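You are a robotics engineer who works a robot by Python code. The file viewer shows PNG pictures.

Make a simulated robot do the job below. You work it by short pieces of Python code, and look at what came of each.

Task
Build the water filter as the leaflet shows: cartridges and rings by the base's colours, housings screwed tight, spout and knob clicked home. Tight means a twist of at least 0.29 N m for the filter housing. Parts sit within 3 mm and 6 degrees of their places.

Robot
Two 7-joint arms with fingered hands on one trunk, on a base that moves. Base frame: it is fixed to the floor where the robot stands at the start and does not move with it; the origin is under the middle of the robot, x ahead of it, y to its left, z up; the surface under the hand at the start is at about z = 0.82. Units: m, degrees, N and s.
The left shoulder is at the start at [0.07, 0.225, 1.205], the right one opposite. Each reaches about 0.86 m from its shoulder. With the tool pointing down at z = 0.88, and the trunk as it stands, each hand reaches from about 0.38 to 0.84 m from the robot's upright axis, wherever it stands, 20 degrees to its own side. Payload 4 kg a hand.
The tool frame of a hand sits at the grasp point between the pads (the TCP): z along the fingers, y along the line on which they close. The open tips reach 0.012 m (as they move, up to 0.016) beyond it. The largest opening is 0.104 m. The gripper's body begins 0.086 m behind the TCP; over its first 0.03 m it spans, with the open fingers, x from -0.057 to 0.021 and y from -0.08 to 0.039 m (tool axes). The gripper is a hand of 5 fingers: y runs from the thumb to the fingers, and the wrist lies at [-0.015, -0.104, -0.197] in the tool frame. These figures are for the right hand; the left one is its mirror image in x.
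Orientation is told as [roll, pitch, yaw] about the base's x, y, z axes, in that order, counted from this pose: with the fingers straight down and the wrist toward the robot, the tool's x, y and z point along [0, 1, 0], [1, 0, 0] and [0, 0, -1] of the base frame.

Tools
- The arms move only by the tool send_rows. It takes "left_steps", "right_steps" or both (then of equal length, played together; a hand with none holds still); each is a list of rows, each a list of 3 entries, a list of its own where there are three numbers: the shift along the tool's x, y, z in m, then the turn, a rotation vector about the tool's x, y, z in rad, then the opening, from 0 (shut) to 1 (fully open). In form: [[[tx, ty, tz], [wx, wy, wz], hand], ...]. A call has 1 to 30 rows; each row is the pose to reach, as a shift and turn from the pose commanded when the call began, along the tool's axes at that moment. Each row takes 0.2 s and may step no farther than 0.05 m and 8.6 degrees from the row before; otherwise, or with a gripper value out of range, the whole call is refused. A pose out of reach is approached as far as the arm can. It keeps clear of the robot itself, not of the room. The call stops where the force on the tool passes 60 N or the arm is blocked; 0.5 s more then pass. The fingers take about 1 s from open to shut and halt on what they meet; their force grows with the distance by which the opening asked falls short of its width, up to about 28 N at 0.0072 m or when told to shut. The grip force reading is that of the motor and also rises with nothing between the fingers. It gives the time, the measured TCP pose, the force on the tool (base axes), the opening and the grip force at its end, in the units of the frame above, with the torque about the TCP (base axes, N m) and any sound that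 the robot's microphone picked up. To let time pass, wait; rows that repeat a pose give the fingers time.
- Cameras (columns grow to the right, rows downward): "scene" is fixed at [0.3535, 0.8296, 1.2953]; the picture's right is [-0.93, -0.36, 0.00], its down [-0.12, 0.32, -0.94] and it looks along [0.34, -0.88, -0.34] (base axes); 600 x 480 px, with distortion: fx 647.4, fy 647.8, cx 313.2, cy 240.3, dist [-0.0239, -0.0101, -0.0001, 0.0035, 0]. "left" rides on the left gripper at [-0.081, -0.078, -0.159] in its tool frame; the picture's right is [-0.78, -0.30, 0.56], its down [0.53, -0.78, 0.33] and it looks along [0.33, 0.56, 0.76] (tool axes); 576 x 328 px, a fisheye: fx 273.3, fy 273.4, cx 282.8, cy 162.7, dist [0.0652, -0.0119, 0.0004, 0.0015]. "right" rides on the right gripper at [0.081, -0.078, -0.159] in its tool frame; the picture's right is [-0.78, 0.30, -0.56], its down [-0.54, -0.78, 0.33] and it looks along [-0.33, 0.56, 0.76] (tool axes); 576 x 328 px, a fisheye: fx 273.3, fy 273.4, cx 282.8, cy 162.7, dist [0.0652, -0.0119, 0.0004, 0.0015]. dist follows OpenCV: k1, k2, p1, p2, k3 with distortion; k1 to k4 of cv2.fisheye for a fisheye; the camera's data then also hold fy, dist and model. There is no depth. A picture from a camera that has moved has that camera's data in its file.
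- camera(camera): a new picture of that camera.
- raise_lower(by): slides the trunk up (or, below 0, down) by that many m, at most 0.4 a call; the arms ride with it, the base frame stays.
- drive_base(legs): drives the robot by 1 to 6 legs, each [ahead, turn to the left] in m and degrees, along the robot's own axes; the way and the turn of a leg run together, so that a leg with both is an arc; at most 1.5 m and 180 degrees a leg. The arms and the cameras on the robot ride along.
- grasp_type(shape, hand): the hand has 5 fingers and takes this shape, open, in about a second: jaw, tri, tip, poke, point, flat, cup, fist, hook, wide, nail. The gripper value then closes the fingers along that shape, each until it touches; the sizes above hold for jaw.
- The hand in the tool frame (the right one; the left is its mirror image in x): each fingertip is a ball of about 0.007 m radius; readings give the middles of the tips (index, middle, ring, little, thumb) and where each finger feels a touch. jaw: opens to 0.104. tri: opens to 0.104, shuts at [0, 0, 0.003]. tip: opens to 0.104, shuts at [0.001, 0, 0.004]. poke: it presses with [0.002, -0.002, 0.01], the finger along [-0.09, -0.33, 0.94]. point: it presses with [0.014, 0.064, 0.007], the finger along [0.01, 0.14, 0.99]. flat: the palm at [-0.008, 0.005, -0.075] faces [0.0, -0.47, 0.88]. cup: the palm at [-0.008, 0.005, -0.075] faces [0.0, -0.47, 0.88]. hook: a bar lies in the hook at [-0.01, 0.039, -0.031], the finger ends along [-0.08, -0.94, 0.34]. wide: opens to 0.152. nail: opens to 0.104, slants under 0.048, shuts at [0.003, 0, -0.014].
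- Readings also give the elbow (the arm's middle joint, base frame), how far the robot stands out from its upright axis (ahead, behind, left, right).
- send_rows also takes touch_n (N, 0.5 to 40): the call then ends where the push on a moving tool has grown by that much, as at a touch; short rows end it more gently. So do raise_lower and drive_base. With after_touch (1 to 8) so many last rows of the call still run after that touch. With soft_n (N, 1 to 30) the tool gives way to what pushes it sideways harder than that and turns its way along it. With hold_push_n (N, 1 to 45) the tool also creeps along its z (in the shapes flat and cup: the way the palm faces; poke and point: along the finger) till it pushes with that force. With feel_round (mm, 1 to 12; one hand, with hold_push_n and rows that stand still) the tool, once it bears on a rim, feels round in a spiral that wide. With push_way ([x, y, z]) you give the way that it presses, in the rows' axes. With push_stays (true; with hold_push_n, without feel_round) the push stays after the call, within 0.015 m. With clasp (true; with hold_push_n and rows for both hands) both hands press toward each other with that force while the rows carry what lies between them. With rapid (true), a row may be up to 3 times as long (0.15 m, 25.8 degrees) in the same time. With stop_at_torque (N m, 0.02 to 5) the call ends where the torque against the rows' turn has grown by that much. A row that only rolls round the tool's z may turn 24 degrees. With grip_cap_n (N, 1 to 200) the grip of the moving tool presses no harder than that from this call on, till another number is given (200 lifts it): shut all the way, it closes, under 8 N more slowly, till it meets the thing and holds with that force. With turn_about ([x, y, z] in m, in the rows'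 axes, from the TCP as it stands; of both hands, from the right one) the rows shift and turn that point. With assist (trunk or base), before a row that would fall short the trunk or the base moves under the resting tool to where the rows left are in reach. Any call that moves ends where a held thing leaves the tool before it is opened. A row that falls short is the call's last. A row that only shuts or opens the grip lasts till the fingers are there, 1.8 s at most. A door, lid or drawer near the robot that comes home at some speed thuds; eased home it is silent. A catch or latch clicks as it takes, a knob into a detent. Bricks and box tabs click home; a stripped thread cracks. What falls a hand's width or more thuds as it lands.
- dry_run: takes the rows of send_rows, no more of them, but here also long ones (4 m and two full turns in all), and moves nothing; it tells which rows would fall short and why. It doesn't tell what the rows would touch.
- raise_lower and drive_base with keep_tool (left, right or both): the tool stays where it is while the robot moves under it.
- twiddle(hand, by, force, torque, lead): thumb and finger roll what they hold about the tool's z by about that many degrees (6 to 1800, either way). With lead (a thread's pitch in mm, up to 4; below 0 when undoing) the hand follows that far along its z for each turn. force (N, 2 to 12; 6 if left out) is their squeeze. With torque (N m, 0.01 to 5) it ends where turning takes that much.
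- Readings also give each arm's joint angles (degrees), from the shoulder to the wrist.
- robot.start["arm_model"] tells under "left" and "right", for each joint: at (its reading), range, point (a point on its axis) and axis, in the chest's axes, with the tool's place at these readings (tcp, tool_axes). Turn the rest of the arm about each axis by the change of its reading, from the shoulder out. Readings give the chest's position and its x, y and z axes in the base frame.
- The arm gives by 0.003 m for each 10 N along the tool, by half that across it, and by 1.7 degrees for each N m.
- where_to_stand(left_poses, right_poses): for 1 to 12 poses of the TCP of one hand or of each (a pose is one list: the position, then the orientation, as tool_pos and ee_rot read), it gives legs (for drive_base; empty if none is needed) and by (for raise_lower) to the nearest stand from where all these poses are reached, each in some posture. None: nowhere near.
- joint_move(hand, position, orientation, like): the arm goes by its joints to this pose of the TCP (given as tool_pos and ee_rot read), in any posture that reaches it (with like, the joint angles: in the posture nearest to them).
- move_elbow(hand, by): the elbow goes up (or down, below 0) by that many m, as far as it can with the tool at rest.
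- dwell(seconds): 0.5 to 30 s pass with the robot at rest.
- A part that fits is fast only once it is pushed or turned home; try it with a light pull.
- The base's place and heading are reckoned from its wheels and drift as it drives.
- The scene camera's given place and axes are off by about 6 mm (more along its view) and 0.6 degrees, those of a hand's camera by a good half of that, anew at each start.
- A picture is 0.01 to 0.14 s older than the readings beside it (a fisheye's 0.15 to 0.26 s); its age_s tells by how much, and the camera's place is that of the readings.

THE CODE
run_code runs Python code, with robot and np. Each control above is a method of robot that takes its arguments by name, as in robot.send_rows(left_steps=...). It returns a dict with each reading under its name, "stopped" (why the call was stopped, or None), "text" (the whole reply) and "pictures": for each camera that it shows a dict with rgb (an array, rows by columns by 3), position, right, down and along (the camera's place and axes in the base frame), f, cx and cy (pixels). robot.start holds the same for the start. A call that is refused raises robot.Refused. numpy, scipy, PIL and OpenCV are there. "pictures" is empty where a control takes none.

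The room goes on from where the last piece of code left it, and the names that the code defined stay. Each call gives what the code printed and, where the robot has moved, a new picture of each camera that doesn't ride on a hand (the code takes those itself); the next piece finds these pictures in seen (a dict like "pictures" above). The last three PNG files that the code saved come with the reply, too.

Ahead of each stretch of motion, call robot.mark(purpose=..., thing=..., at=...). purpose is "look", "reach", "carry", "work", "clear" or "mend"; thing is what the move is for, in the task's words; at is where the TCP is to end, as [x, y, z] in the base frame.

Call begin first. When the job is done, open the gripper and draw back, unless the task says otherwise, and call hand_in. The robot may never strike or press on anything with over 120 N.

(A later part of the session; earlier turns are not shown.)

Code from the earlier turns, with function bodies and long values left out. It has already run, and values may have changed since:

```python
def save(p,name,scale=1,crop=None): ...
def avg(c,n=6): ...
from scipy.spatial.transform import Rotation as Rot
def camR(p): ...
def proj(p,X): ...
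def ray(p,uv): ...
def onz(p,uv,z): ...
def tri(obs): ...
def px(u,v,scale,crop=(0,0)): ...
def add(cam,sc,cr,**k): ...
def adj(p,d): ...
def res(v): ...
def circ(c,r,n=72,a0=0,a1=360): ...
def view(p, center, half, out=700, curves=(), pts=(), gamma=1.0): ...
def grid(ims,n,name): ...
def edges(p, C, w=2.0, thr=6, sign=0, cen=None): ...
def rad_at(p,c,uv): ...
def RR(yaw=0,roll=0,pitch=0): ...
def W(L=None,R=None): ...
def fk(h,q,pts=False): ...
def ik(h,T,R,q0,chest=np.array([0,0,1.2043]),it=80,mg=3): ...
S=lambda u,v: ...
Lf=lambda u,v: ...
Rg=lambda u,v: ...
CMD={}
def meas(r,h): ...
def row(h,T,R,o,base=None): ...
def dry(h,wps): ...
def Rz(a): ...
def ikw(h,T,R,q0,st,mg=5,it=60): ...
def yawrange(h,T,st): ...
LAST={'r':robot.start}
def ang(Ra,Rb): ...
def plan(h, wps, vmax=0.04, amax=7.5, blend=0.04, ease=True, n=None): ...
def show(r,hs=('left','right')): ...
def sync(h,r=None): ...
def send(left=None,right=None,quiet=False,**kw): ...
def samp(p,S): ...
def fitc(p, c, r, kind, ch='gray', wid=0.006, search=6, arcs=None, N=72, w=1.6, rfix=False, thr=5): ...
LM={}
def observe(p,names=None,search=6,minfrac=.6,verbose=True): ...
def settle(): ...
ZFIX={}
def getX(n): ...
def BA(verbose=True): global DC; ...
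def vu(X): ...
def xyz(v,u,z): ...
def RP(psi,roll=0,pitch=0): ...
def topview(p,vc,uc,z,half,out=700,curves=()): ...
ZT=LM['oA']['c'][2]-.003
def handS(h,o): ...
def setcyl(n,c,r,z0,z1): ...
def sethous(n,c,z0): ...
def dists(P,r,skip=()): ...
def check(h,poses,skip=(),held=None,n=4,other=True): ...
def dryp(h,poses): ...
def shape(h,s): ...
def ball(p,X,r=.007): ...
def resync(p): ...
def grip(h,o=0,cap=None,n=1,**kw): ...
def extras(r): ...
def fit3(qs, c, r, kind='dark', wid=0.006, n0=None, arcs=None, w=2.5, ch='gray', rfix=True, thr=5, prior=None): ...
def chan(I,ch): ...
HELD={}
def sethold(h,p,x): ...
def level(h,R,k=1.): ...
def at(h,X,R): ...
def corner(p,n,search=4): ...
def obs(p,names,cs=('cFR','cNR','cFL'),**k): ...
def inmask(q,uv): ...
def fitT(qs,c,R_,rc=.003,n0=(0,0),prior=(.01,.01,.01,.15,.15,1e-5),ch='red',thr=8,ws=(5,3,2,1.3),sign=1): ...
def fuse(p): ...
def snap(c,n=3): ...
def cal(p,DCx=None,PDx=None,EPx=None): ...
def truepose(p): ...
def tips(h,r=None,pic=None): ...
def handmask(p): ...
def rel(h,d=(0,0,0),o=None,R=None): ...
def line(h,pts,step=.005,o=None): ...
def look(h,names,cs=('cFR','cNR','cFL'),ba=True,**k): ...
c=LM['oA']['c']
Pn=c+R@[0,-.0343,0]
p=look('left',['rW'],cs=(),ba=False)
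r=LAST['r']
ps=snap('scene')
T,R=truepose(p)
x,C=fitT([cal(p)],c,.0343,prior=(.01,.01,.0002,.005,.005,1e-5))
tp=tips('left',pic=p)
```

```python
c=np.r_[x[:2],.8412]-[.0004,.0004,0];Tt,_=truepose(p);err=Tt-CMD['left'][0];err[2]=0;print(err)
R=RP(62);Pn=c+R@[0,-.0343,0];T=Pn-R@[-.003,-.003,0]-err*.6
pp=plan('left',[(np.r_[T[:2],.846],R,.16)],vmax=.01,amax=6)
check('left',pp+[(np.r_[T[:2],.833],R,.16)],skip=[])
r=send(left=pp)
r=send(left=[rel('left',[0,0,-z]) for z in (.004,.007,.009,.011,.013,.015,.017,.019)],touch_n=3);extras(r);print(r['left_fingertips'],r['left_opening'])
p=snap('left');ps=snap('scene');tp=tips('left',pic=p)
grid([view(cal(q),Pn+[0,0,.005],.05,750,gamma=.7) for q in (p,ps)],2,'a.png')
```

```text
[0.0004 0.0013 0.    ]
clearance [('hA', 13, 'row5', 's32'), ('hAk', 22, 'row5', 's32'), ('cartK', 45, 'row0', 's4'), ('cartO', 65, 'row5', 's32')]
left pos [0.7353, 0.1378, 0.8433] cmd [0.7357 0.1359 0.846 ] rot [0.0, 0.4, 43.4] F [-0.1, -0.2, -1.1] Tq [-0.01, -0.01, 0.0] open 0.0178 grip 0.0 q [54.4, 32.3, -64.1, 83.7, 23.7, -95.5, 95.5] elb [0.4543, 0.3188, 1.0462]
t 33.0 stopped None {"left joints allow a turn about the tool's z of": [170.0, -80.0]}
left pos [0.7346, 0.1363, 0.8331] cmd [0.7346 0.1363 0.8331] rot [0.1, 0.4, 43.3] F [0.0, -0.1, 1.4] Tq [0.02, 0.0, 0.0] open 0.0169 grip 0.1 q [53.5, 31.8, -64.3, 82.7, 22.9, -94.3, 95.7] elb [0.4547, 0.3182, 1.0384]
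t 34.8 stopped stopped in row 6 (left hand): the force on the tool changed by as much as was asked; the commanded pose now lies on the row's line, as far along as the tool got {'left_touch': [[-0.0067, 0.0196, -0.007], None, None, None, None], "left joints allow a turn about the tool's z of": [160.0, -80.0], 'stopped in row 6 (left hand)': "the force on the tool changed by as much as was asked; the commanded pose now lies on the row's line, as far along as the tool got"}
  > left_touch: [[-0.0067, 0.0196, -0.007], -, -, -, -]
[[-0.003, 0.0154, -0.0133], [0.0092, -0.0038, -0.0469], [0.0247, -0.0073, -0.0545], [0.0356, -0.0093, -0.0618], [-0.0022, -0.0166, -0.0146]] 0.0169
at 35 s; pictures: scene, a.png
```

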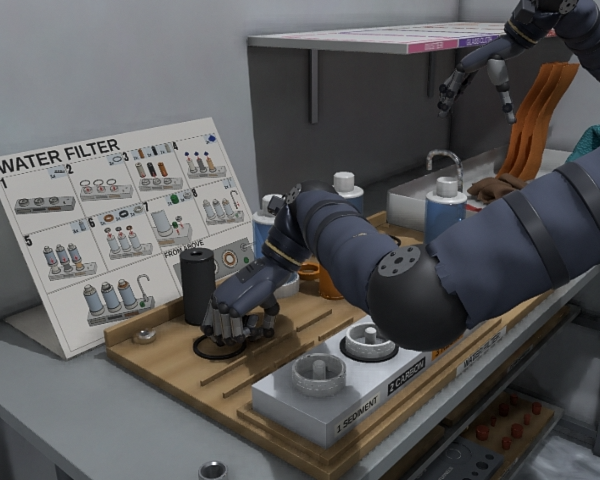

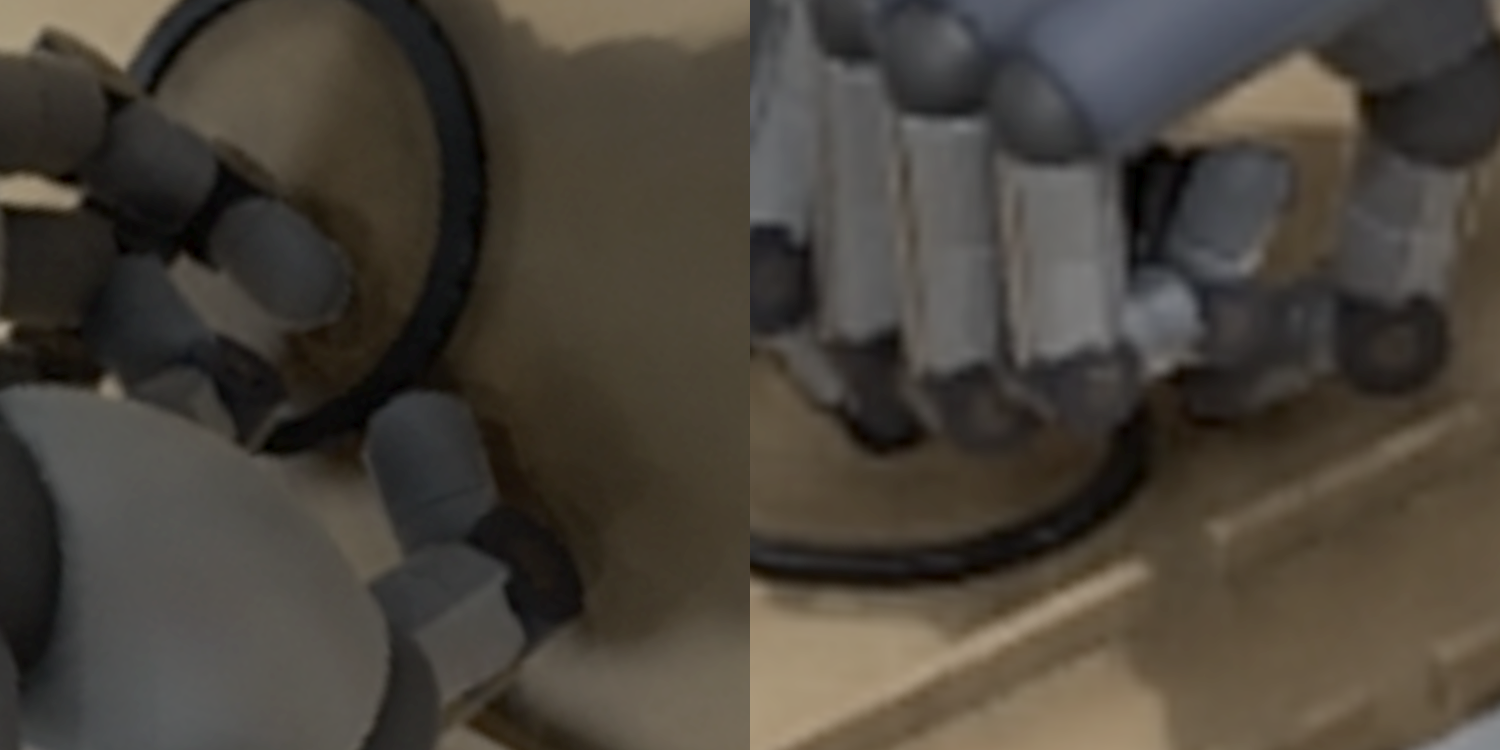

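```python
r=grip('left',0,cap=5,hold_push_n=3);extras(r)
robot.mark(purpose='carry',thing='second O-ring to the left thread of the base',at=[.555,.225,.90])
r=send(left=line('left',[[0,0,.024]],step=.008));extras(r)
p=look('left',['rW'],cs=(),ba=False);r=LAST['r'];print(r['left_fingertips'],r['left_opening'],r.get('left_touch'));ps=snap('scene')
T,R=truepose(p)
grid([view(cal(q),T+R@[0,.03,-.005],.065,750,gamma=.7) for q in (p,ps)],2,'a.png')
```

```text
left pos [0.7347, 0.1366, 0.8327] cmd [0.7347 0.1366 0.8327] rot [0.0, 0.3, 43.3] F [0.1, 1.1, 3.9] Tq [-0.02, -0.02, -0.01] open 0.0025 grip 4.8 q [53.4, 31.8, -64.3, 82.7, 22.8, -94.2, 95.7] elb [0.4515, 0.3157, 1.041]
t 36.9 stopped None {'left_touch': [[-0.0024, 0.0036, -0.0084], None, None, None, [-0.0026, -0.0054, -0.0114]], "left joints allow a turn about the tool's z of": [160.0, -80.0]}
tips [[-0.0049, 0.0042, -0.0149], [0.0074, -0.0031, -0.0556], [0.0252, -0.0058, -0.0623], [0.0366, -0.0059, -0.0686], [-0.0026, -0.0109, -0.016]]
  > left_touch: [[-0.0024, 0.0036, -0.0084], -, -, -, [-0.0026, -0.0054, -0.0114]]
left pos [0.7343, 0.1377, 0.8558] cmd [0.7347 0.1366 0.8567] rot [0.0, 0.4, 43.4] F [0.4, -0.1, 0.1] Tq [0.03, 0.0, 0.02] open 0.0015 grip 5.2 q [54.7, 32.6, -63.0, 85.1, 23.8, -97.1, 94.7] elb [0.453, 0.3211, 1.0455]
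t 37.9 stopped None {'left_touch': [[-0.0019, 0.0004, -0.0078], None, None, None, [-0.0032, -0.0048, -0.0102]], "left joints allow a turn about the tool's z of": [170.0, -90.0]}
  > left_touch: [[-0.0019, 0.0004, -0.0078], -, -, -, [-0.0032, -0.0048, -0.0102]]
31 left rW d=[-0.4  0.4] r=22.5 f=0.74
  corners []
true-cmd [-0.4  1.4 -1.5] [-0.04  0.04  0.02] PD [0. 0. 0. 0. 0. 0.]
[[-0.0056, 0.0051, -0.014], [0.0081, -0.0029, -0.0574], [0.0257, -0.0045, -0.064], [0.0374, -0.0059, -0.0694], [-0.002, -0.0092, -0.0155]] 0.0015 [[-0.0021, -0.0005, -0.0094], None, None, None, [-0.0029, -0.0051, -0.0108]]
at 38 s; pictures: scene, a.png
```

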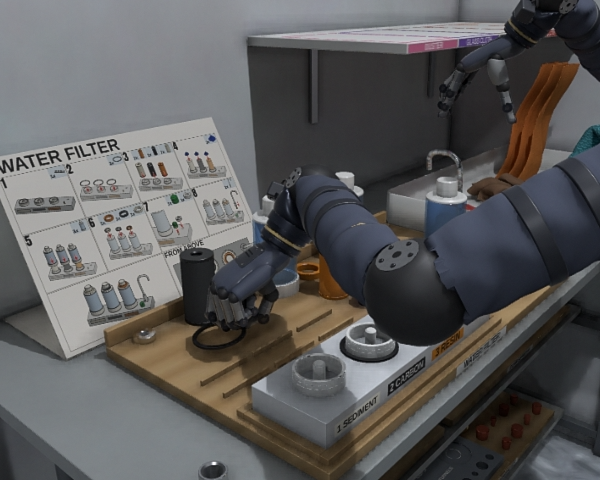

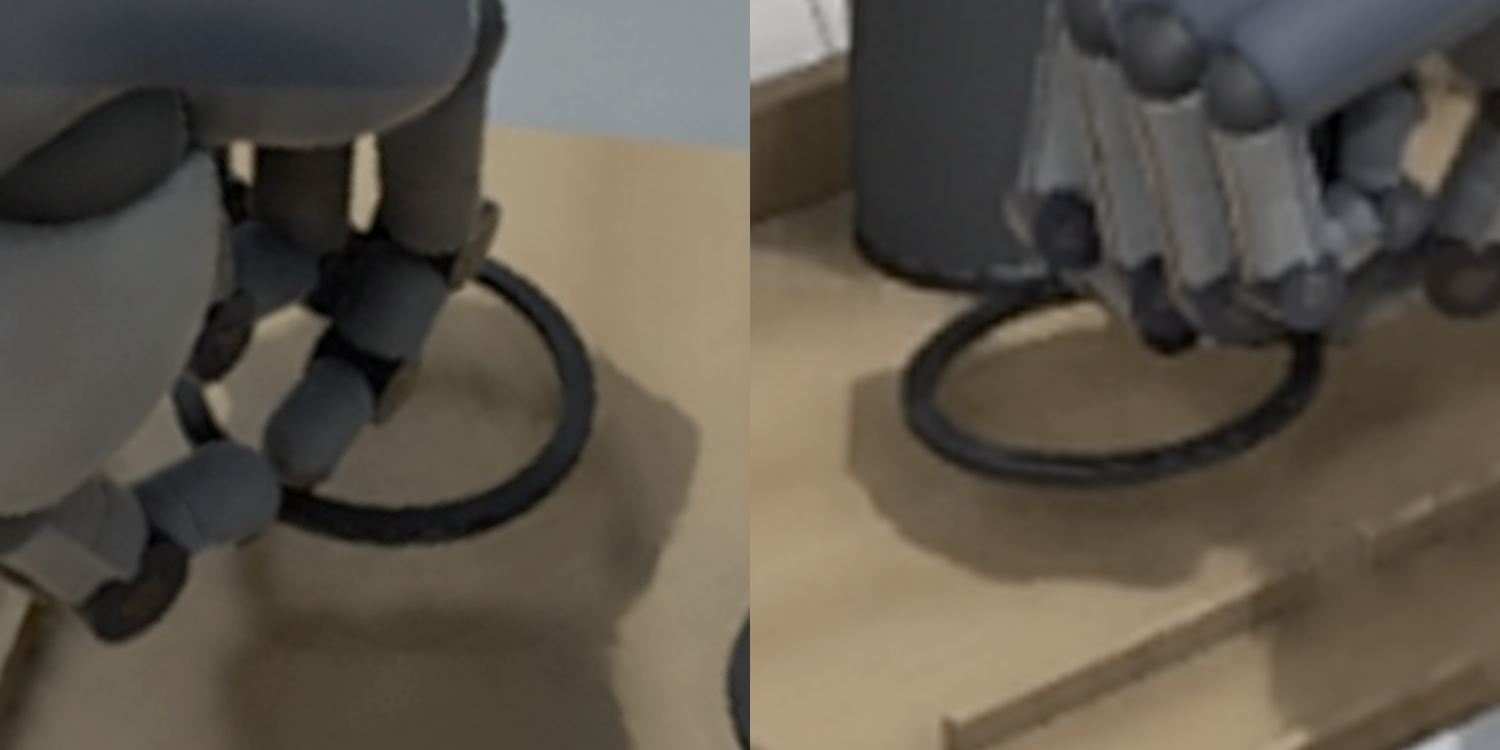

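```python
ZFIX['oA']=(.843,.0007)
BA()
def bestfitT(qs,T,R,pin,tilts=(0,8,16,24,32)):
    best=None
    for t in tilts:
        M=Rot.from_rotvec(R@[1,0,0]*np.radians(t)).as_matrix();c0=T+R@pin+M@R@[0,.0343,0];n0=Rot.from_matrix(M).as_rotvec()[:2]
        x,C=fitT(qs,c0,.0343,n0=n0,prior=(.01,.01,.01,.3,.3,1e-5))
        if t==tilts[0]: out=[]
        out.append((x,C))
    return out
T,R=truepose(p);out=bestfitT([cal(p),cal(ps)],T,R,np.array([-.0025,-.0027,-.010]))
x,C=out[2];print(R.T@(x[:3]-T))
grid([view(cal(q),x[:3],.06,750,[c_],gamma=.7) for q,c_ in zip((p,ps),C)],2,'a.png')
```

```text
cost 58.7 nobs 224 EP [-1.2635  1.1662  1.1905]
scene [  0.1   4.2  -6.3 -13.3  -5.1   2.9] sd [2.  1.8 1.8 1.6 2.3 1.4]
left [ 0.1 -0.9 -5.9 -6.8 -1.7  2.5] sd [0.8 0.8 0.9 1.8 1.8 2. ]
right [ 0.   0.4 -4.1 -3.1  4.9  0.9] sd [1.3 1.1 1.3 2.3 2.3 2.1]
pic 21 [-0.1  0.   0.1 -0.1 -0.   0.3]
pic 25 [-0.   0.5 -0.1  0.   0.   0.1]
pic 27 [-0.3 -0.3 -0.2  0.1  0.1 -0.3]
pic 31 [ 0.3 -0.2  0.1 -0.1 -0.1  0.1]
bad [(0, 'rO', [-0.9, -0.6])]
cFL[0.6472, 0.2797, 0.8805] cFR[0.5272, -0.0798, 0.8806] cNR[0.4232, -0.045, 0.8805] cap1[0.6128, -0.0454, 0.8604] cap1T[0.6129, -0.0453, 0.8746] cap2[0.5921, -0.107, 0.8604] cap2T[0.5921, -0.1071, 0.8741] cap3[0.5715, -0.1686, 0.8604] cap3T[0.5716, -0.1685, 0.8747] cartK[0.8269, 0.0933, 0.9455] cartO[0.6697, -0.0603, 0.9453] cartW[0.4269, -0.1597, 0.9453] collar[0.8677, 0.1782, 0.8517] hA[0.7645, -0.0424, 0.9977] hB[0.7062, -0.2123, 0.9976] hC[0.5318, -0.2438, 0.9976] hole[0.507, -0.0363, 0.8807] oA[0.7593, 0.1549, 0.8428] oB[0.6598, 0.0446, 0.851] oC[0.6618, -0.311, 0.8428] p1[0.578, 0.2458, 0.9005] p1T[0.578, 0.2459, 0.905] p2[0.546, 0.1508, 0.9005] p2T[0.5459, 0.1509, 0.905] p3[0.5145, 0.0562, 0.9005] p3T[0.5145, 0.0563, 0.905] rK[0.3842, -0.2544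, 0.8461] rO[0.7387, -0.1162, 0.8526] rW[0.8075, 0.0283, 0.8526] stem[0.4625, -0.0055, 0.8966] sd p2 [0.7219 0.7039 1.1499]
fitT [0.7579 0.1592 0.8617] tilt [-2.8  5.6] r 0.0343 n [44, 41, 77, 75] med 0.19
fitT [0.7578 0.1592 0.8617] tilt [-2.8  5.6] r 0.0343 n [44, 41, 78, 75] med 0.18
fitT [0.7578 0.1592 0.8617] tilt [-2.8  5.6] r 0.0343 n [44, 41, 76, 75] med 0.17
fitT [0.756  0.1617 0.85  ] tilt [-14.4   9.4] r 0.0343 n [22, 22, 38, 11] med 0.33
fitT [0.7549 0.1619 0.8501] tilt [-14.1  11.8] r 0.0343 n [21, 19, 40, 13] med 0.26
[-0.0004  0.0315 -0.0066]
at 38 s; pictures: a.png
```

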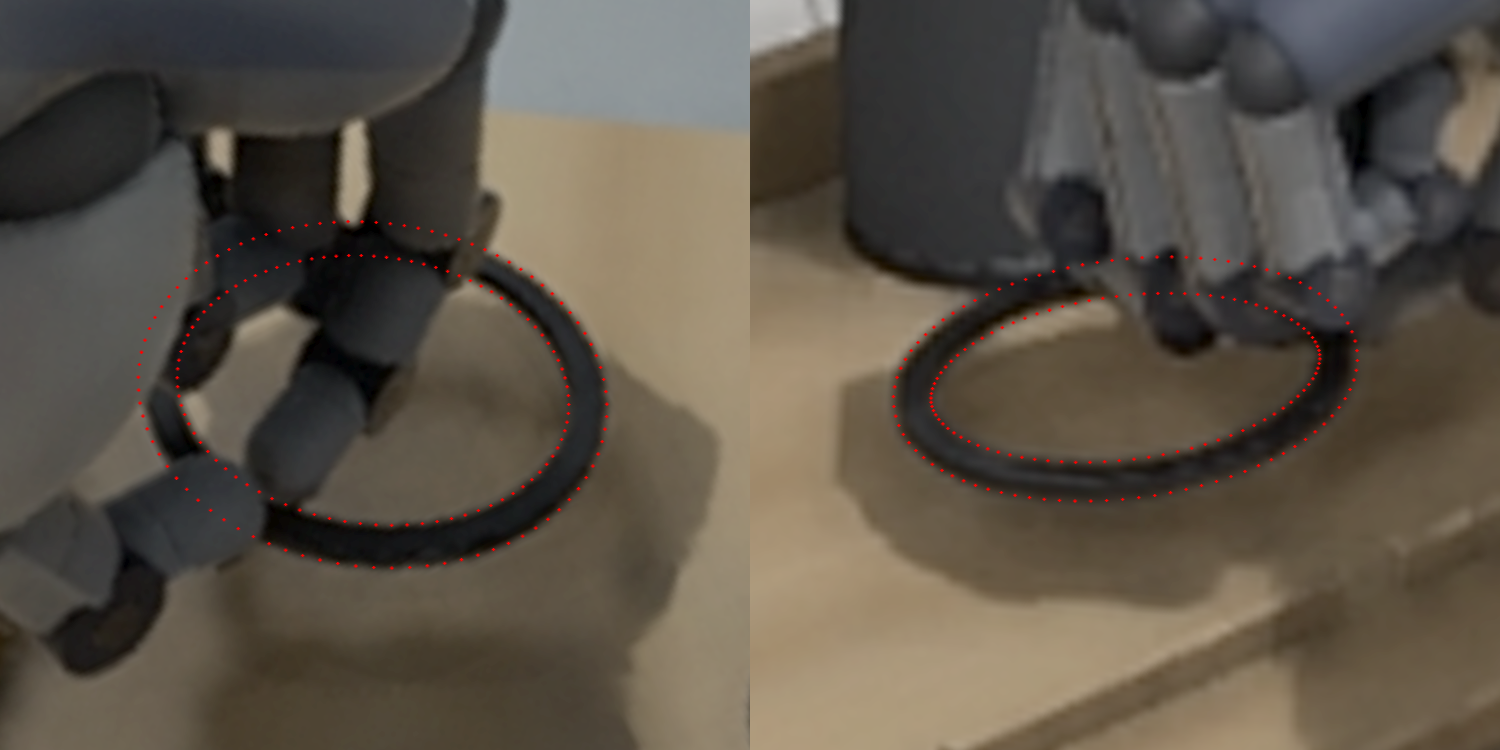

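```python
sethold('left',p,x)
c=LM['p1']['c'];R=RP(20);T=at('left',[c[0],c[1],.916],R)
pp=plan('left',[rel('left',[-.015,.005,.065]),(T+[0,0,.02],R),(T,R)],vmax=.03,amax=6,blend=.03);check('left',pp)
if dryp('left',pp):
    send(left=pp);p=look('left',['p2T','p3T','p3','hole','p1T','p2'],minfrac=.55);ps=snap('scene');save(p,'l.png',2.5)
    T,R=truepose(p);n=R@HELD['left'][1];n0=np.cross([0,0,1],n)[:2]
    x,C=fitT([cal(p),cal(ps)],T+R@HELD['left'][0],.0343,n0=n0);print(R.T@(x[:3]-T),'off',(x[:2]-LM['p1']['c'][:2])*1000)
    grid([view(cal(q),x[:3],.06,750,[c_,circ(LM['p1']['c'],.0283),circ(LM['p1T']['c'],.0064,20)],gamma=.8) for q,c_ in zip((p,ps),C)],2,'a.png')
```

```text
held (array([-0.0004,  0.0315, -0.0066]), array([-0.032 ,  0.0986, -0.9946]))
clearance [('p1', -9, 'row11', 's5'), ('base', 17, 'row11', 's5'), ('hAk', 39, 'row0', 's32'), ('p2', 43, 'row7', 's20')]
dry: every row is in reach
left pos [0.5455, 0.2471, 0.9089] cmd [0.5465 0.2454 0.9094] rot [0.2, 0.0, 1.8] F [-0.4, 1.0, 0.5] Tq [0.02, -0.02, -0.01] open 0.0001 grip 5.1 q [36.1, 84.3, -57.8, 136.5, 34.4, -66.0, 75.8] elb [0.2833, 0.5188, 1.1735]
t 41.2 stopped None {'left_touch': [[-0.0018, 0.0002, -0.0078], None, None, None, [-0.0022, -0.0046, -0.008]], "left joints allow a turn about the tool's z of": [240.0, -100.0]}
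33 left p2T d=[1.  0.8] r=6.8 f=0.94 | p3T d=[0.8 0.9] r=6.8 f=0.97 | p3 d=[0.7 1.1] r=28.3 f=0.68 | p2 d=[0.9 0.8] r=28.4 f=0.93
  corners [('cFR', None), ('cNR', None), ('cFL', None)]
true-cmd [-1.2  1.6 -1.1] [0.32 0.05 0.35] PD [-0.5 -0.5  0.  -0.3  0.1  0.1]
fitT [0.5768 0.2488 0.9183] tilt [ 3.5 -1.2] r 0.0343 n [40, 40, 63, 72] med 0.21
[ 0.0009  0.0316 -0.01  ] off [-1.3115  2.7672]
at 42 s; pictures: scene, l.png, a.png
```

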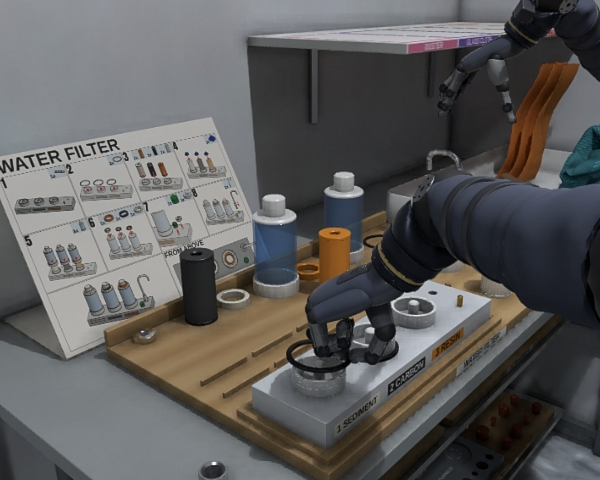

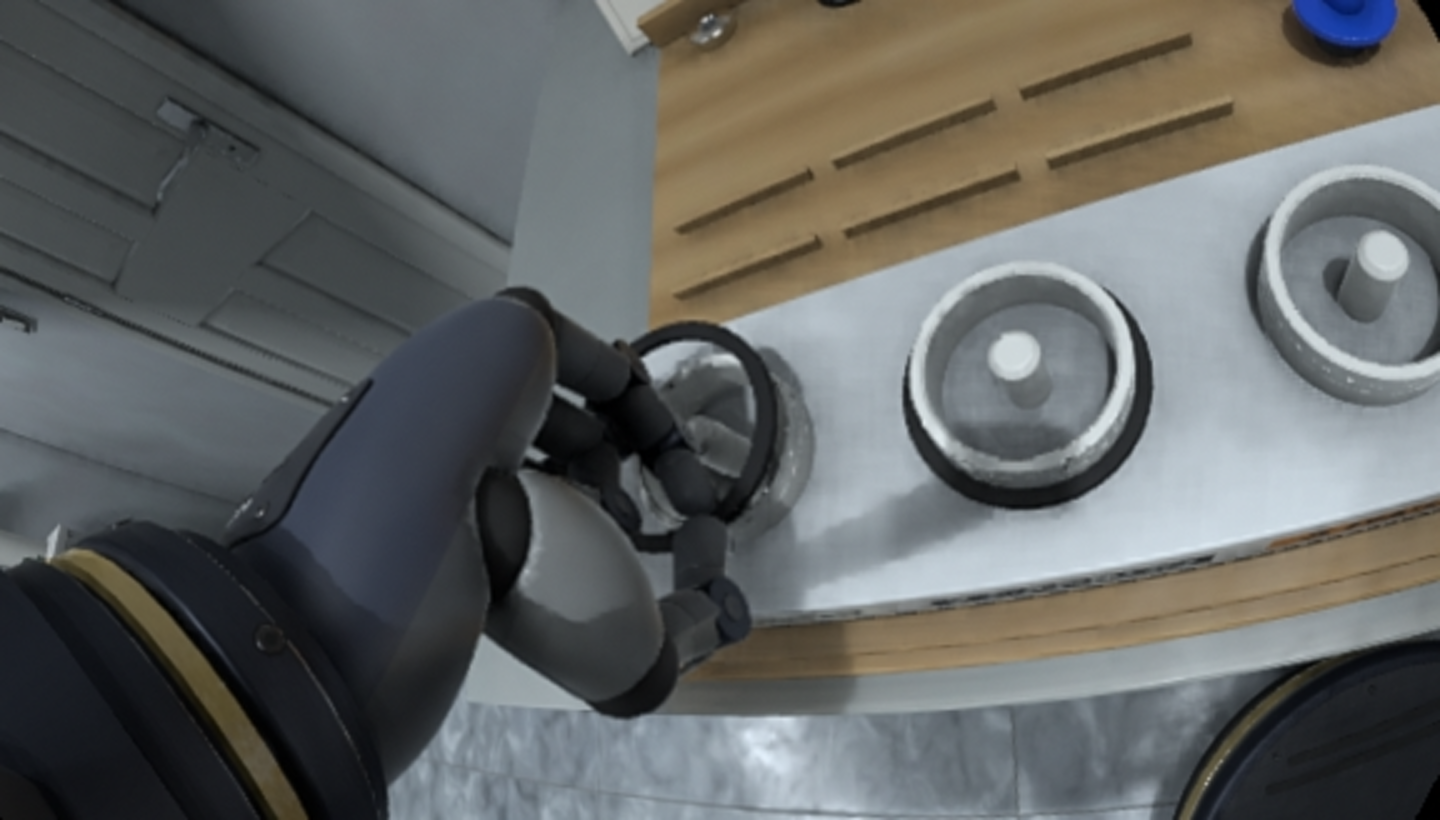

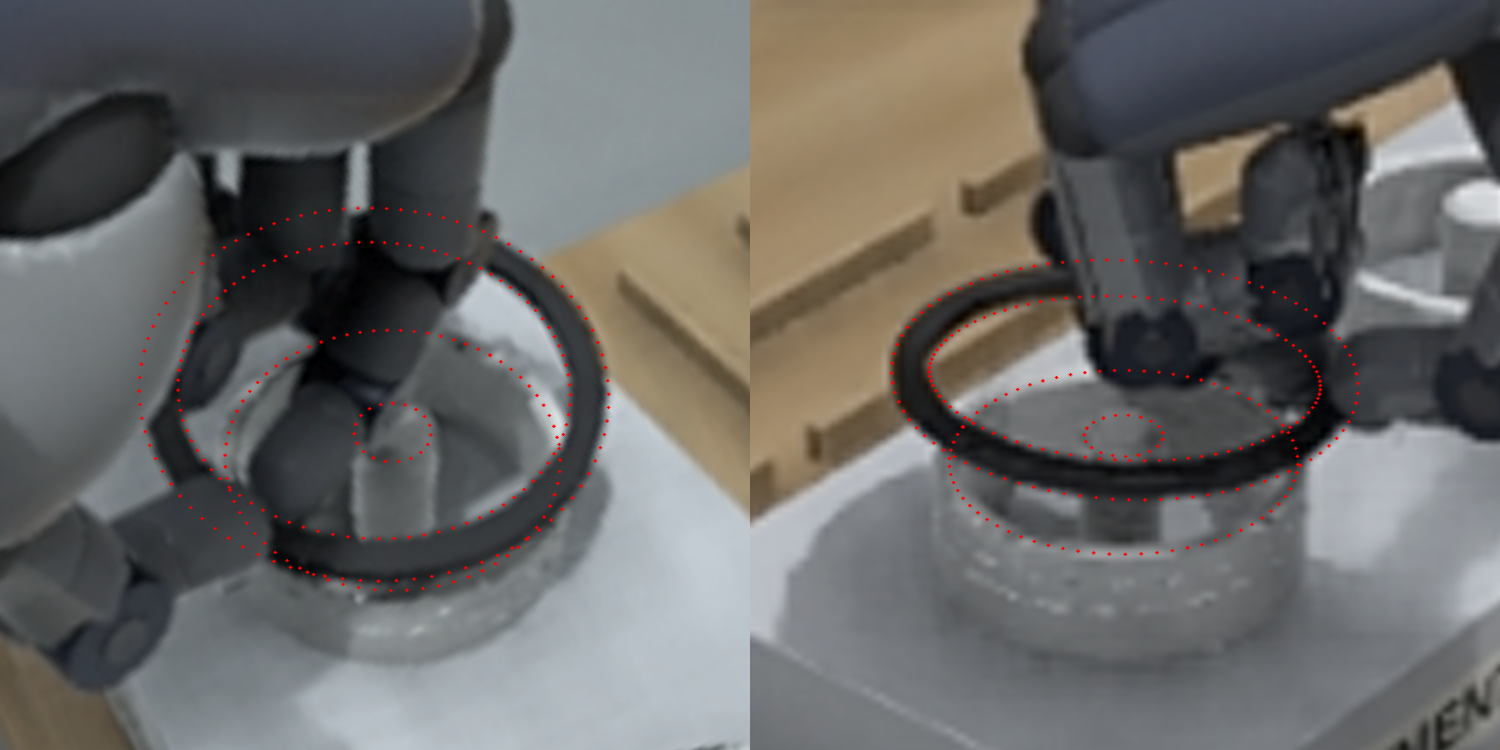

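```python
sethold('left',p,x)
d=np.r_[LM['p1']['c'][:2]-x[:2],0]
r=send(left=line('left',[d+[0,0,-.004],d+[0,0,-.010]],step=.005)+[rel('left',d+[0,0,-z]) for z in (.012,.014,.016,.017)],touch_n=1.5);extras(r)
p=look('left',['p2T','p3T','p2'],cs=(),minfrac=.55);ps=snap('scene');print(LAST['r']['left_mean force'],LAST['r'].get('left_touch'))
T,R=truepose(p);n=R@HELD['left'][1];n0=np.cross([0,0,1],n)[:2]
x,C=fitT([cal(p),cal(ps)],T+R@HELD['left'][0],.0343,n0=n0);print(R.T@(x[:3]-T),'off',(x[:2]-LM['p1']['c'][:2])*1000)
grid([view(cal(q),x[:3],.06,750,[c_,circ(LM['p1']['c'],.0283)],gamma=.8) for q,c_ in zip((p,ps),C)],2,'a.png')
```

```text
held (array([ 0.0009,  0.0316, -0.01  ]), array([-0.054 , -0.0242, -0.9982]))
left pos [0.5466, 0.2433, 0.8946] cmd [0.5466 0.2433 0.8946] rot [0.3, 0.0, 1.9] F [-1.2, 0.2, 0.4] Tq [-0.01, 0.0, -0.03] open 0.0001 grip 4.7 q [34.8, 82.6, -58.7, 135.3, 31.8, -65.8, 76.7] elb [0.2922, 0.5148, 1.1635]
t 43.6 stopped stopped in row 7 (left hand): the force on the tool changed by as much as was asked; the commanded pose now lies on the row's line, as far along as the tool got {'left_touch': [[-0.0022, -0.0003, -0.0075], None, None, None, [-0.0021, -0.0048, -0.0092]], "left joints allow a turn about the tool's z of": [240.0, -100.0], 'stopped in row 7 (left hand)': "the force on the tool changed by as much as was asked; the commanded pose now lies on the row's line, as far along as the tool got"}
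  > left_touch: [[-0.0022, -0.0003, -0.0075], -, -, -, [-0.0021, -0.0048, -0.0092]]
35 left p2T d=[ 0.5 -0.1] r=6.8 f=0.82 | p3T d=[ 0.2 -0.4] r=6.9 f=0.97 | p2 d=[0.5 0. ] r=28.5 f=0.94
  corners []
true-cmd [0.5 1.2 0.8] [ 0.03  0.02 -0.03] PD [-0.1  0.  -0.4  0.2  0.   0.4]
[-0.88, -0.65, 0.22] [[-0.0036, 0.0001, -0.0088], None, None, None, [-0.002, -0.0053, -0.0099]]
fitT [0.5784 0.2462 0.9073] tilt [ 4.1 -5.3] r 0.0343 n [42, 38, 58, 70] med 0.23
[ 0.0007  0.0313 -0.0119] off [0.2651 0.1672]
at 44 s; pictures: scene, a.png
```

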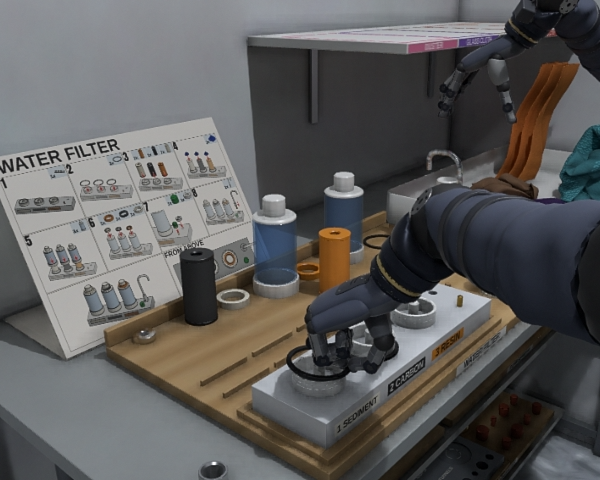

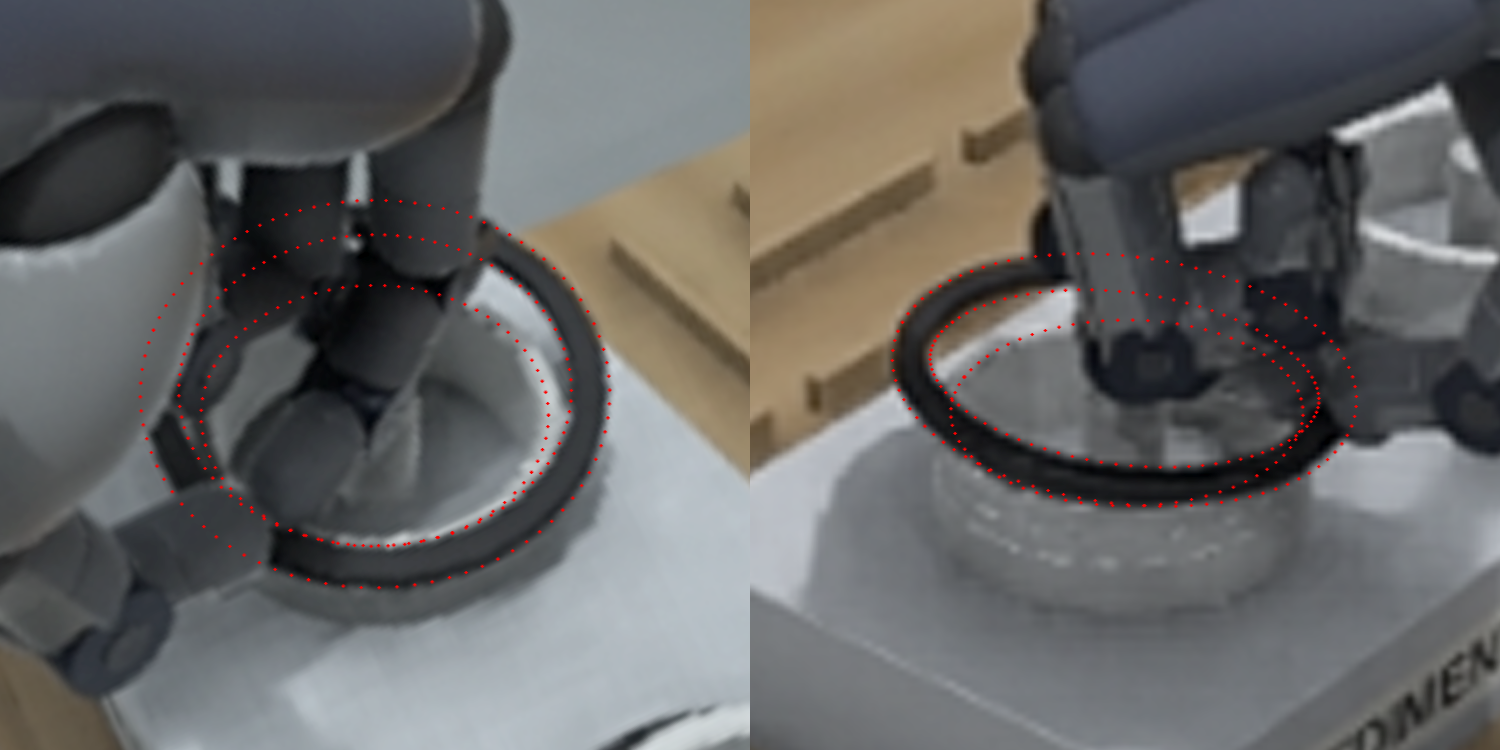

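```python
robot.mark(purpose='clear',thing='second O-ring on the left collar',at=[.547,.244,.94])
r=send(left=[rel('left',[.0003,0,.0005],.14)]);extras(r)
ps=snap('scene');im1=view(cal(ps),LM['p1']['c'],.06,750,gamma=.8)
r=send(left=plan('left',[rel('left',[0,0,.045])],vmax=.02));extras(r)
ps=snap('scene');grid([im1,view(cal(ps),LM['p1']['c'],.06,750,gamma=.8)],2,'a.png')
```

```text
left pos [0.5479, 0.2435, 0.8966] cmd [0.5469 0.2433 0.8951] rot [0.3, -0.1, 1.9] F [-1.8, 0.0, 2.8] Tq [0.0, -0.08, 0.0] open 0.0191 grip 0.0 q [35.0, 82.7, -58.5, 135.3, 32.0, -65.8, 76.5] elb [0.2891, 0.5148, 1.1637]
t 45.5 stopped None {'left_touch': [[-0.002, 0.0258, -0.0089], None, None, None, None], "left joints allow a turn about the tool's z of": [240.0, -100.0]}
  > left_touch: [[-0.002, 0.0258, -0.0089], -, -, -, -]
left pos [0.5488, 0.2428, 0.9415] cmd [0.5469 0.2433 0.9401] rot [0.3, 0.0, 1.5] F [-0.5, -0.2, 0.0] Tq [0.01, 0.01, 0.02] open 0.0149 grip 0.1 q [39.6, 84.9, -53.9, 138.0, 41.4, -69.6, 72.4] elb [0.2846, 0.5156, 1.1784]
t 46.8 stopped None {"left joints allow a turn about the tool's z of": [240.0, -100.0]}
at 47 s; pictures: scene, a.png
```

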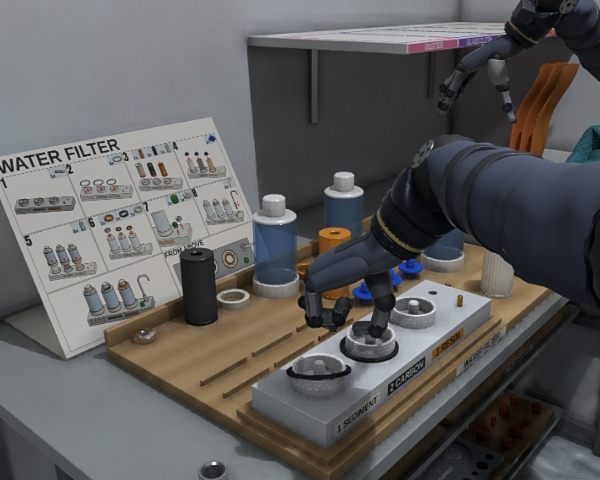

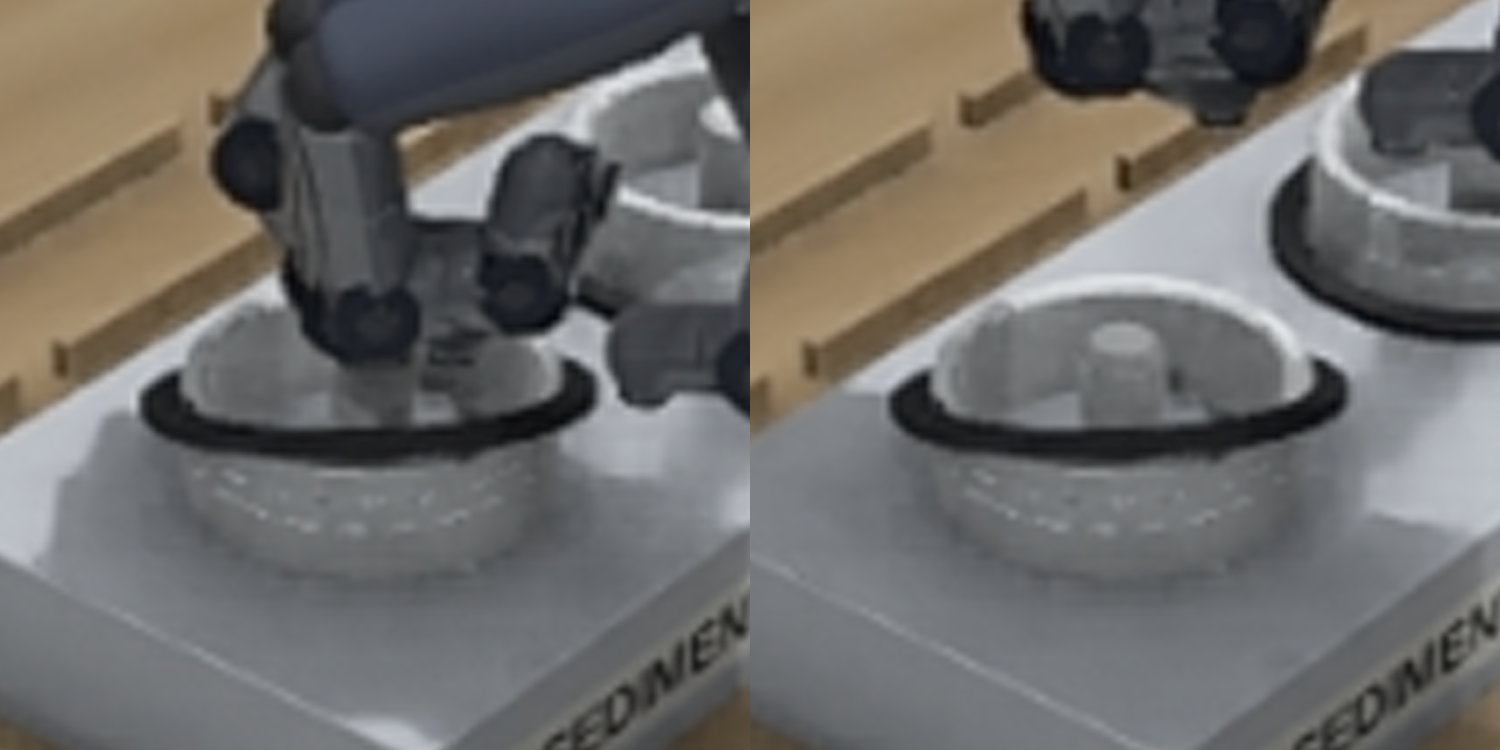

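```python
p=look('left',['p2T','p3T','p1T','p2'],cs=(),minfrac=.55);ps=snap('scene');print(LAST['r']['left_fingertips'])
c=LM['p1']['c']
x,C=fitT([cal(p),cal(ps)],[c[0],c[1]-.002,.896],.0343,n0=(.22,0),prior=(.004,.004,.005,.15,.15,1e-5),ws=(4,2,1.5,1.2),thr=20);print((x[:2]-c[:2])*1000)
grid([view(cal(q),x[:3],.055,750,[c_,circ(LM['p1']['c'],.0283)],gamma=.8) for q,c_ in zip((p,ps),C)],2,'a.png')
```

```text
39 left p2T d=[-0.5 -0.6] r=6.5 f=0.82 | p3T d=[-0.3 -0.3] r=6.8 f=0.86 | p1T d=[-0.3 -1.2] r=7.1 f=0.86 | p2 d=[-0.4 -0.6] r=28.3 f=0.97
  corners []
true-cmd [ 1.7 -0.1  1.4] [ 0.03  0.01 -0.46] PD [ 0.1  0.5  0.4 -0.1 -0.   0.2]
[[-0.0035, 0.0143, -0.0131], [0.0081, -0.0029, -0.0462], [0.0251, -0.0073, -0.0552], [0.036, -0.0087, -0.0618], [-0.0026, -0.0151, -0.0149]]
fitT [0.5796 0.2444 0.8951] tilt [17.8  8.8] r 0.0343 n [56, 37, 63, 36] med 0.26
[ 1.4084 -1.3431]
at 47 s; pictures: scene, a.png
```

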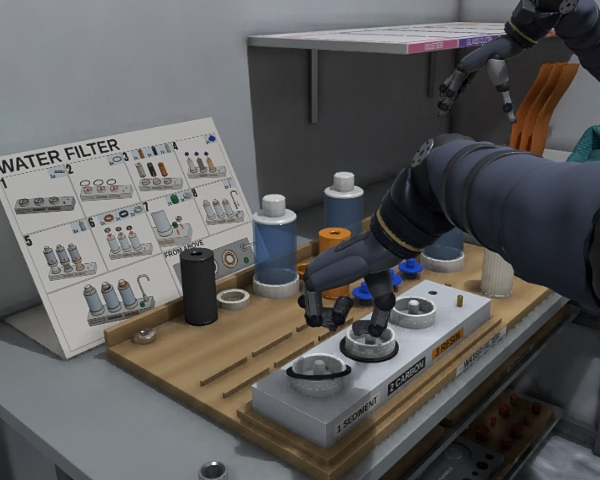

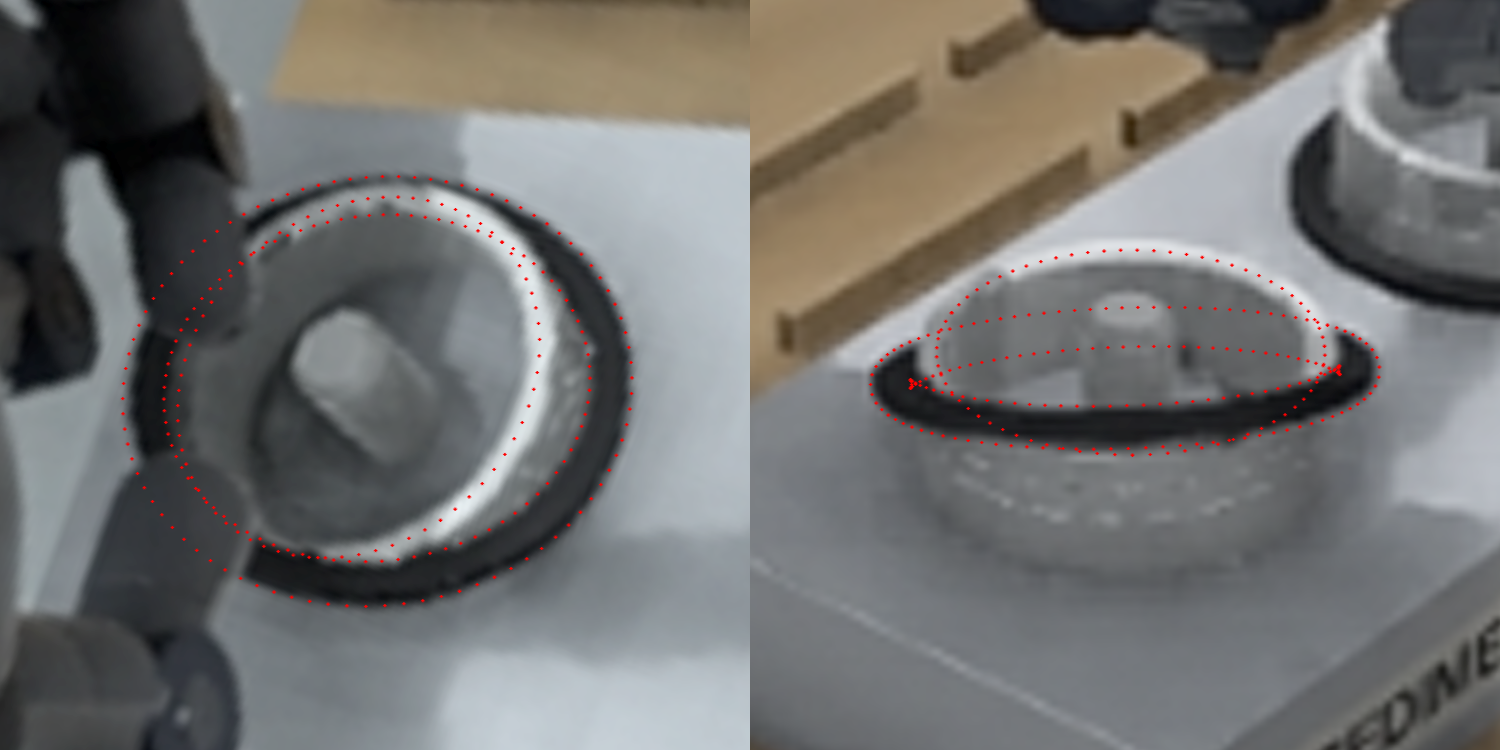

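```python
n=Rot.from_rotvec([x[3],x[4],0]).as_matrix()[:,2];hi=-np.r_[n[:2],0];hi/=np.linalg.norm(hi);print(hi)
c=LM['p1']['c'];Tt,_=truepose(p);err=Tt-CMD['left'][0];print(err)
R=CMD['left'][1];pk=np.array([-.002,-.002,.010])
def pos(rad,z): return np.r_[c[:2]+rad*hi[:2],z]-R@pk-err*.7
robot.mark(purpose='mend',thing='cocked O-ring on the left collar',at=pos(.033,.901).tolist())
shape('left','poke')
send(left=plan('left',[(pos(.0285,.916),R,1)],vmax=.02))
p=look('left',['p2T','p3T','p2'],cs=(),minfrac=.55);ps=snap('scene');print(LAST['r']['left_fingertips'])
T,R_=truepose(p);tip=T+R_@pk;print('tip',tip,'radial',(tip-c)@hi,'tang',np.cross(hi,tip-c)[2])
tp=tips('left',pic=p)
grid([view(cal(q),tip,.04,750,[ball(cal(q),tp[0]),circ(tip,.0005,6)],gamma=.8) for q in (p,ps)],2,'a.png')
```

```text
[-0.4445  0.8958 -0.    ]
[ 0.0017 -0.0001  0.0014]
left poke [[-0.0021, 0.0067, 0.0049], [0.0089, -0.0032, -0.0429], [0.025, -0.0061, -0.0489], [0.0397, -0.0093, -0.0577], [-0.0102, 0.0025, -0.0382]] 0.0002 [0.5487, 0.2428, 0.9414]
left pos [0.5673, 0.272, 0.9253] cmd [0.5663 0.2734 0.925 ] rot [0.3, 0.1, 1.5] F [-0.8, -0.7, -0.2] Tq [-0.01, 0.0, 0.01] open 0.0002 grip 0.1 q [37.5, 87.5, -55.1, 132.1, 41.6, -61.3, 69.2] elb [0.2776, 0.5212, 1.1876]
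t 50.1 stopped None {"left joints allow a turn about the tool's z of": [230.0, -110.0]}
41 left p2T d=[ 0.3 -0.2] r=6.8 f=0.79 | p2 d=[ 0.3 -0.1] r=28.4 f=0.96
  corners []
true-cmd [ 1.4 -0.4 -0.1] [-0.03  0.06 -0.42] PD [-0.2  0.1 -0.1  0.1  0.  -0.1]
[[-0.0025, 0.0015, 0.0032], [0.0096, -0.004, -0.047], [0.025, -0.0077, -0.0551], [0.0371, -0.0088, -0.0623], [-0.0061, -0.0028, -0.0417]]
tip [0.5657 0.271  0.9149] radial 0.028139434918054505 tang -1.0444907674485998e-05
at 51 s; pictures: scene, a.png
```

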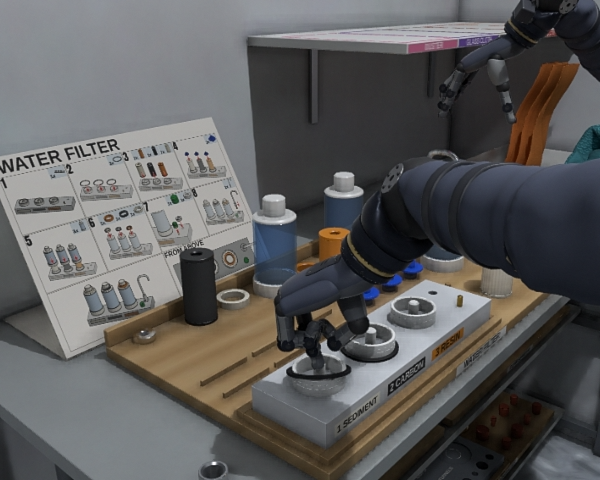

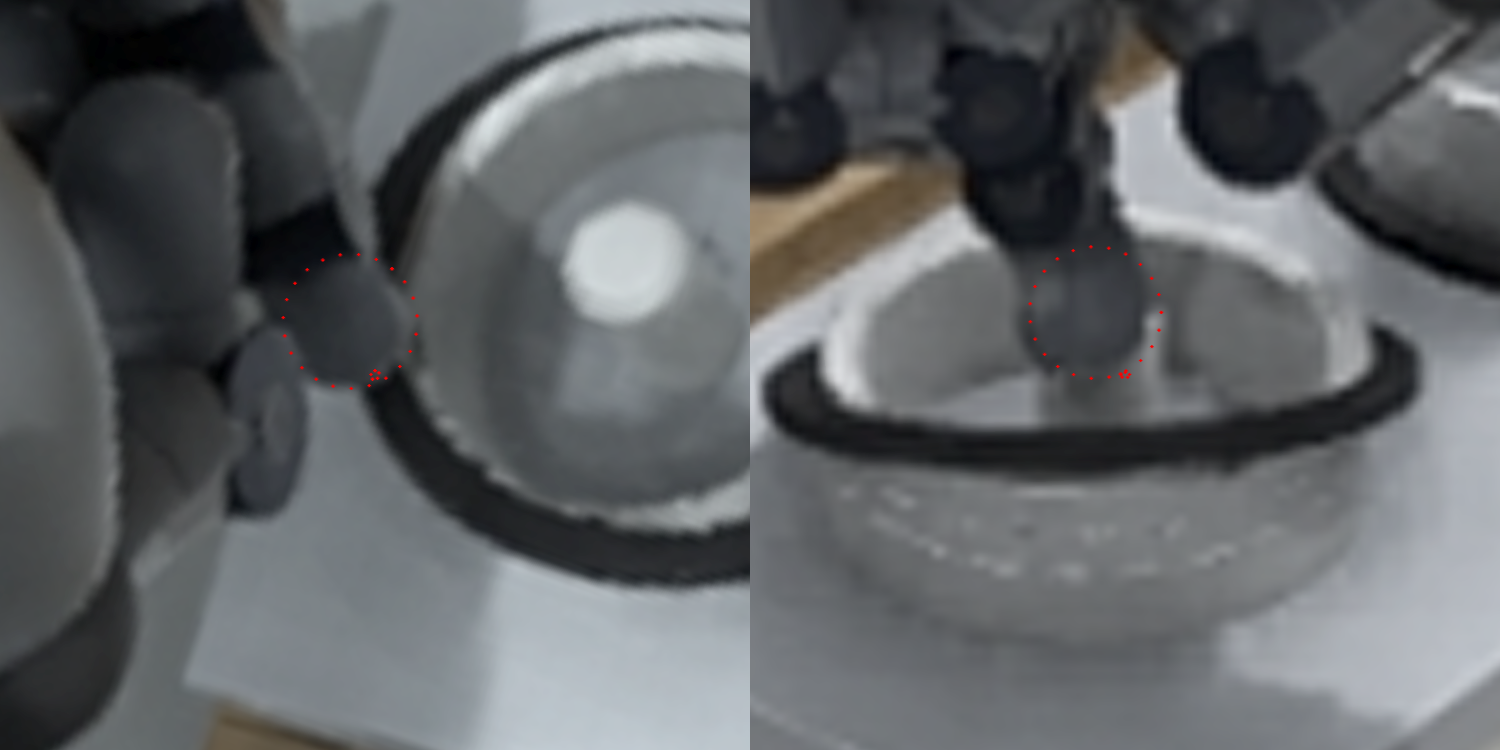

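```python
Z=np.array([0,0,1.]);tg=np.array([-.0025,-.001,0])
r=send(left=line('left',[tg+.002*hi-.004*Z,tg+.0075*hi-.0135*Z],step=.002),touch_n=6);extras(r)
ps=snap('scene');p=snap('left');grid([view(cal(q),LM['p1']['c'],.055,750,gamma=.8) for q in (p,ps)],2,'a.png')
```

```text
left pos [0.5608, 0.2774, 0.9133] cmd [0.5604 0.2791 0.9115] rot [0.3, 0.0, 1.5] F [0.4, 1.3, 2.1] Tq [0.02, -0.03, 0.01] open 0.0002 grip 0.2 q [35.7, 89.1, -56.4, 132.3, 39.0, -58.6, 71.0] elb [0.2672, 0.522, 1.1966]
t 52.9 stopped None {'left_touch': [[-0.0047, 0.003, 0.0118], None, None, None, None], "left joints allow a turn about the tool's z of": [230.0, -110.0]}
  > left_touch: [[-0.0047, 0.003, 0.0118], -, -, -, -]
at 53 s; pictures: scene, a.png
```

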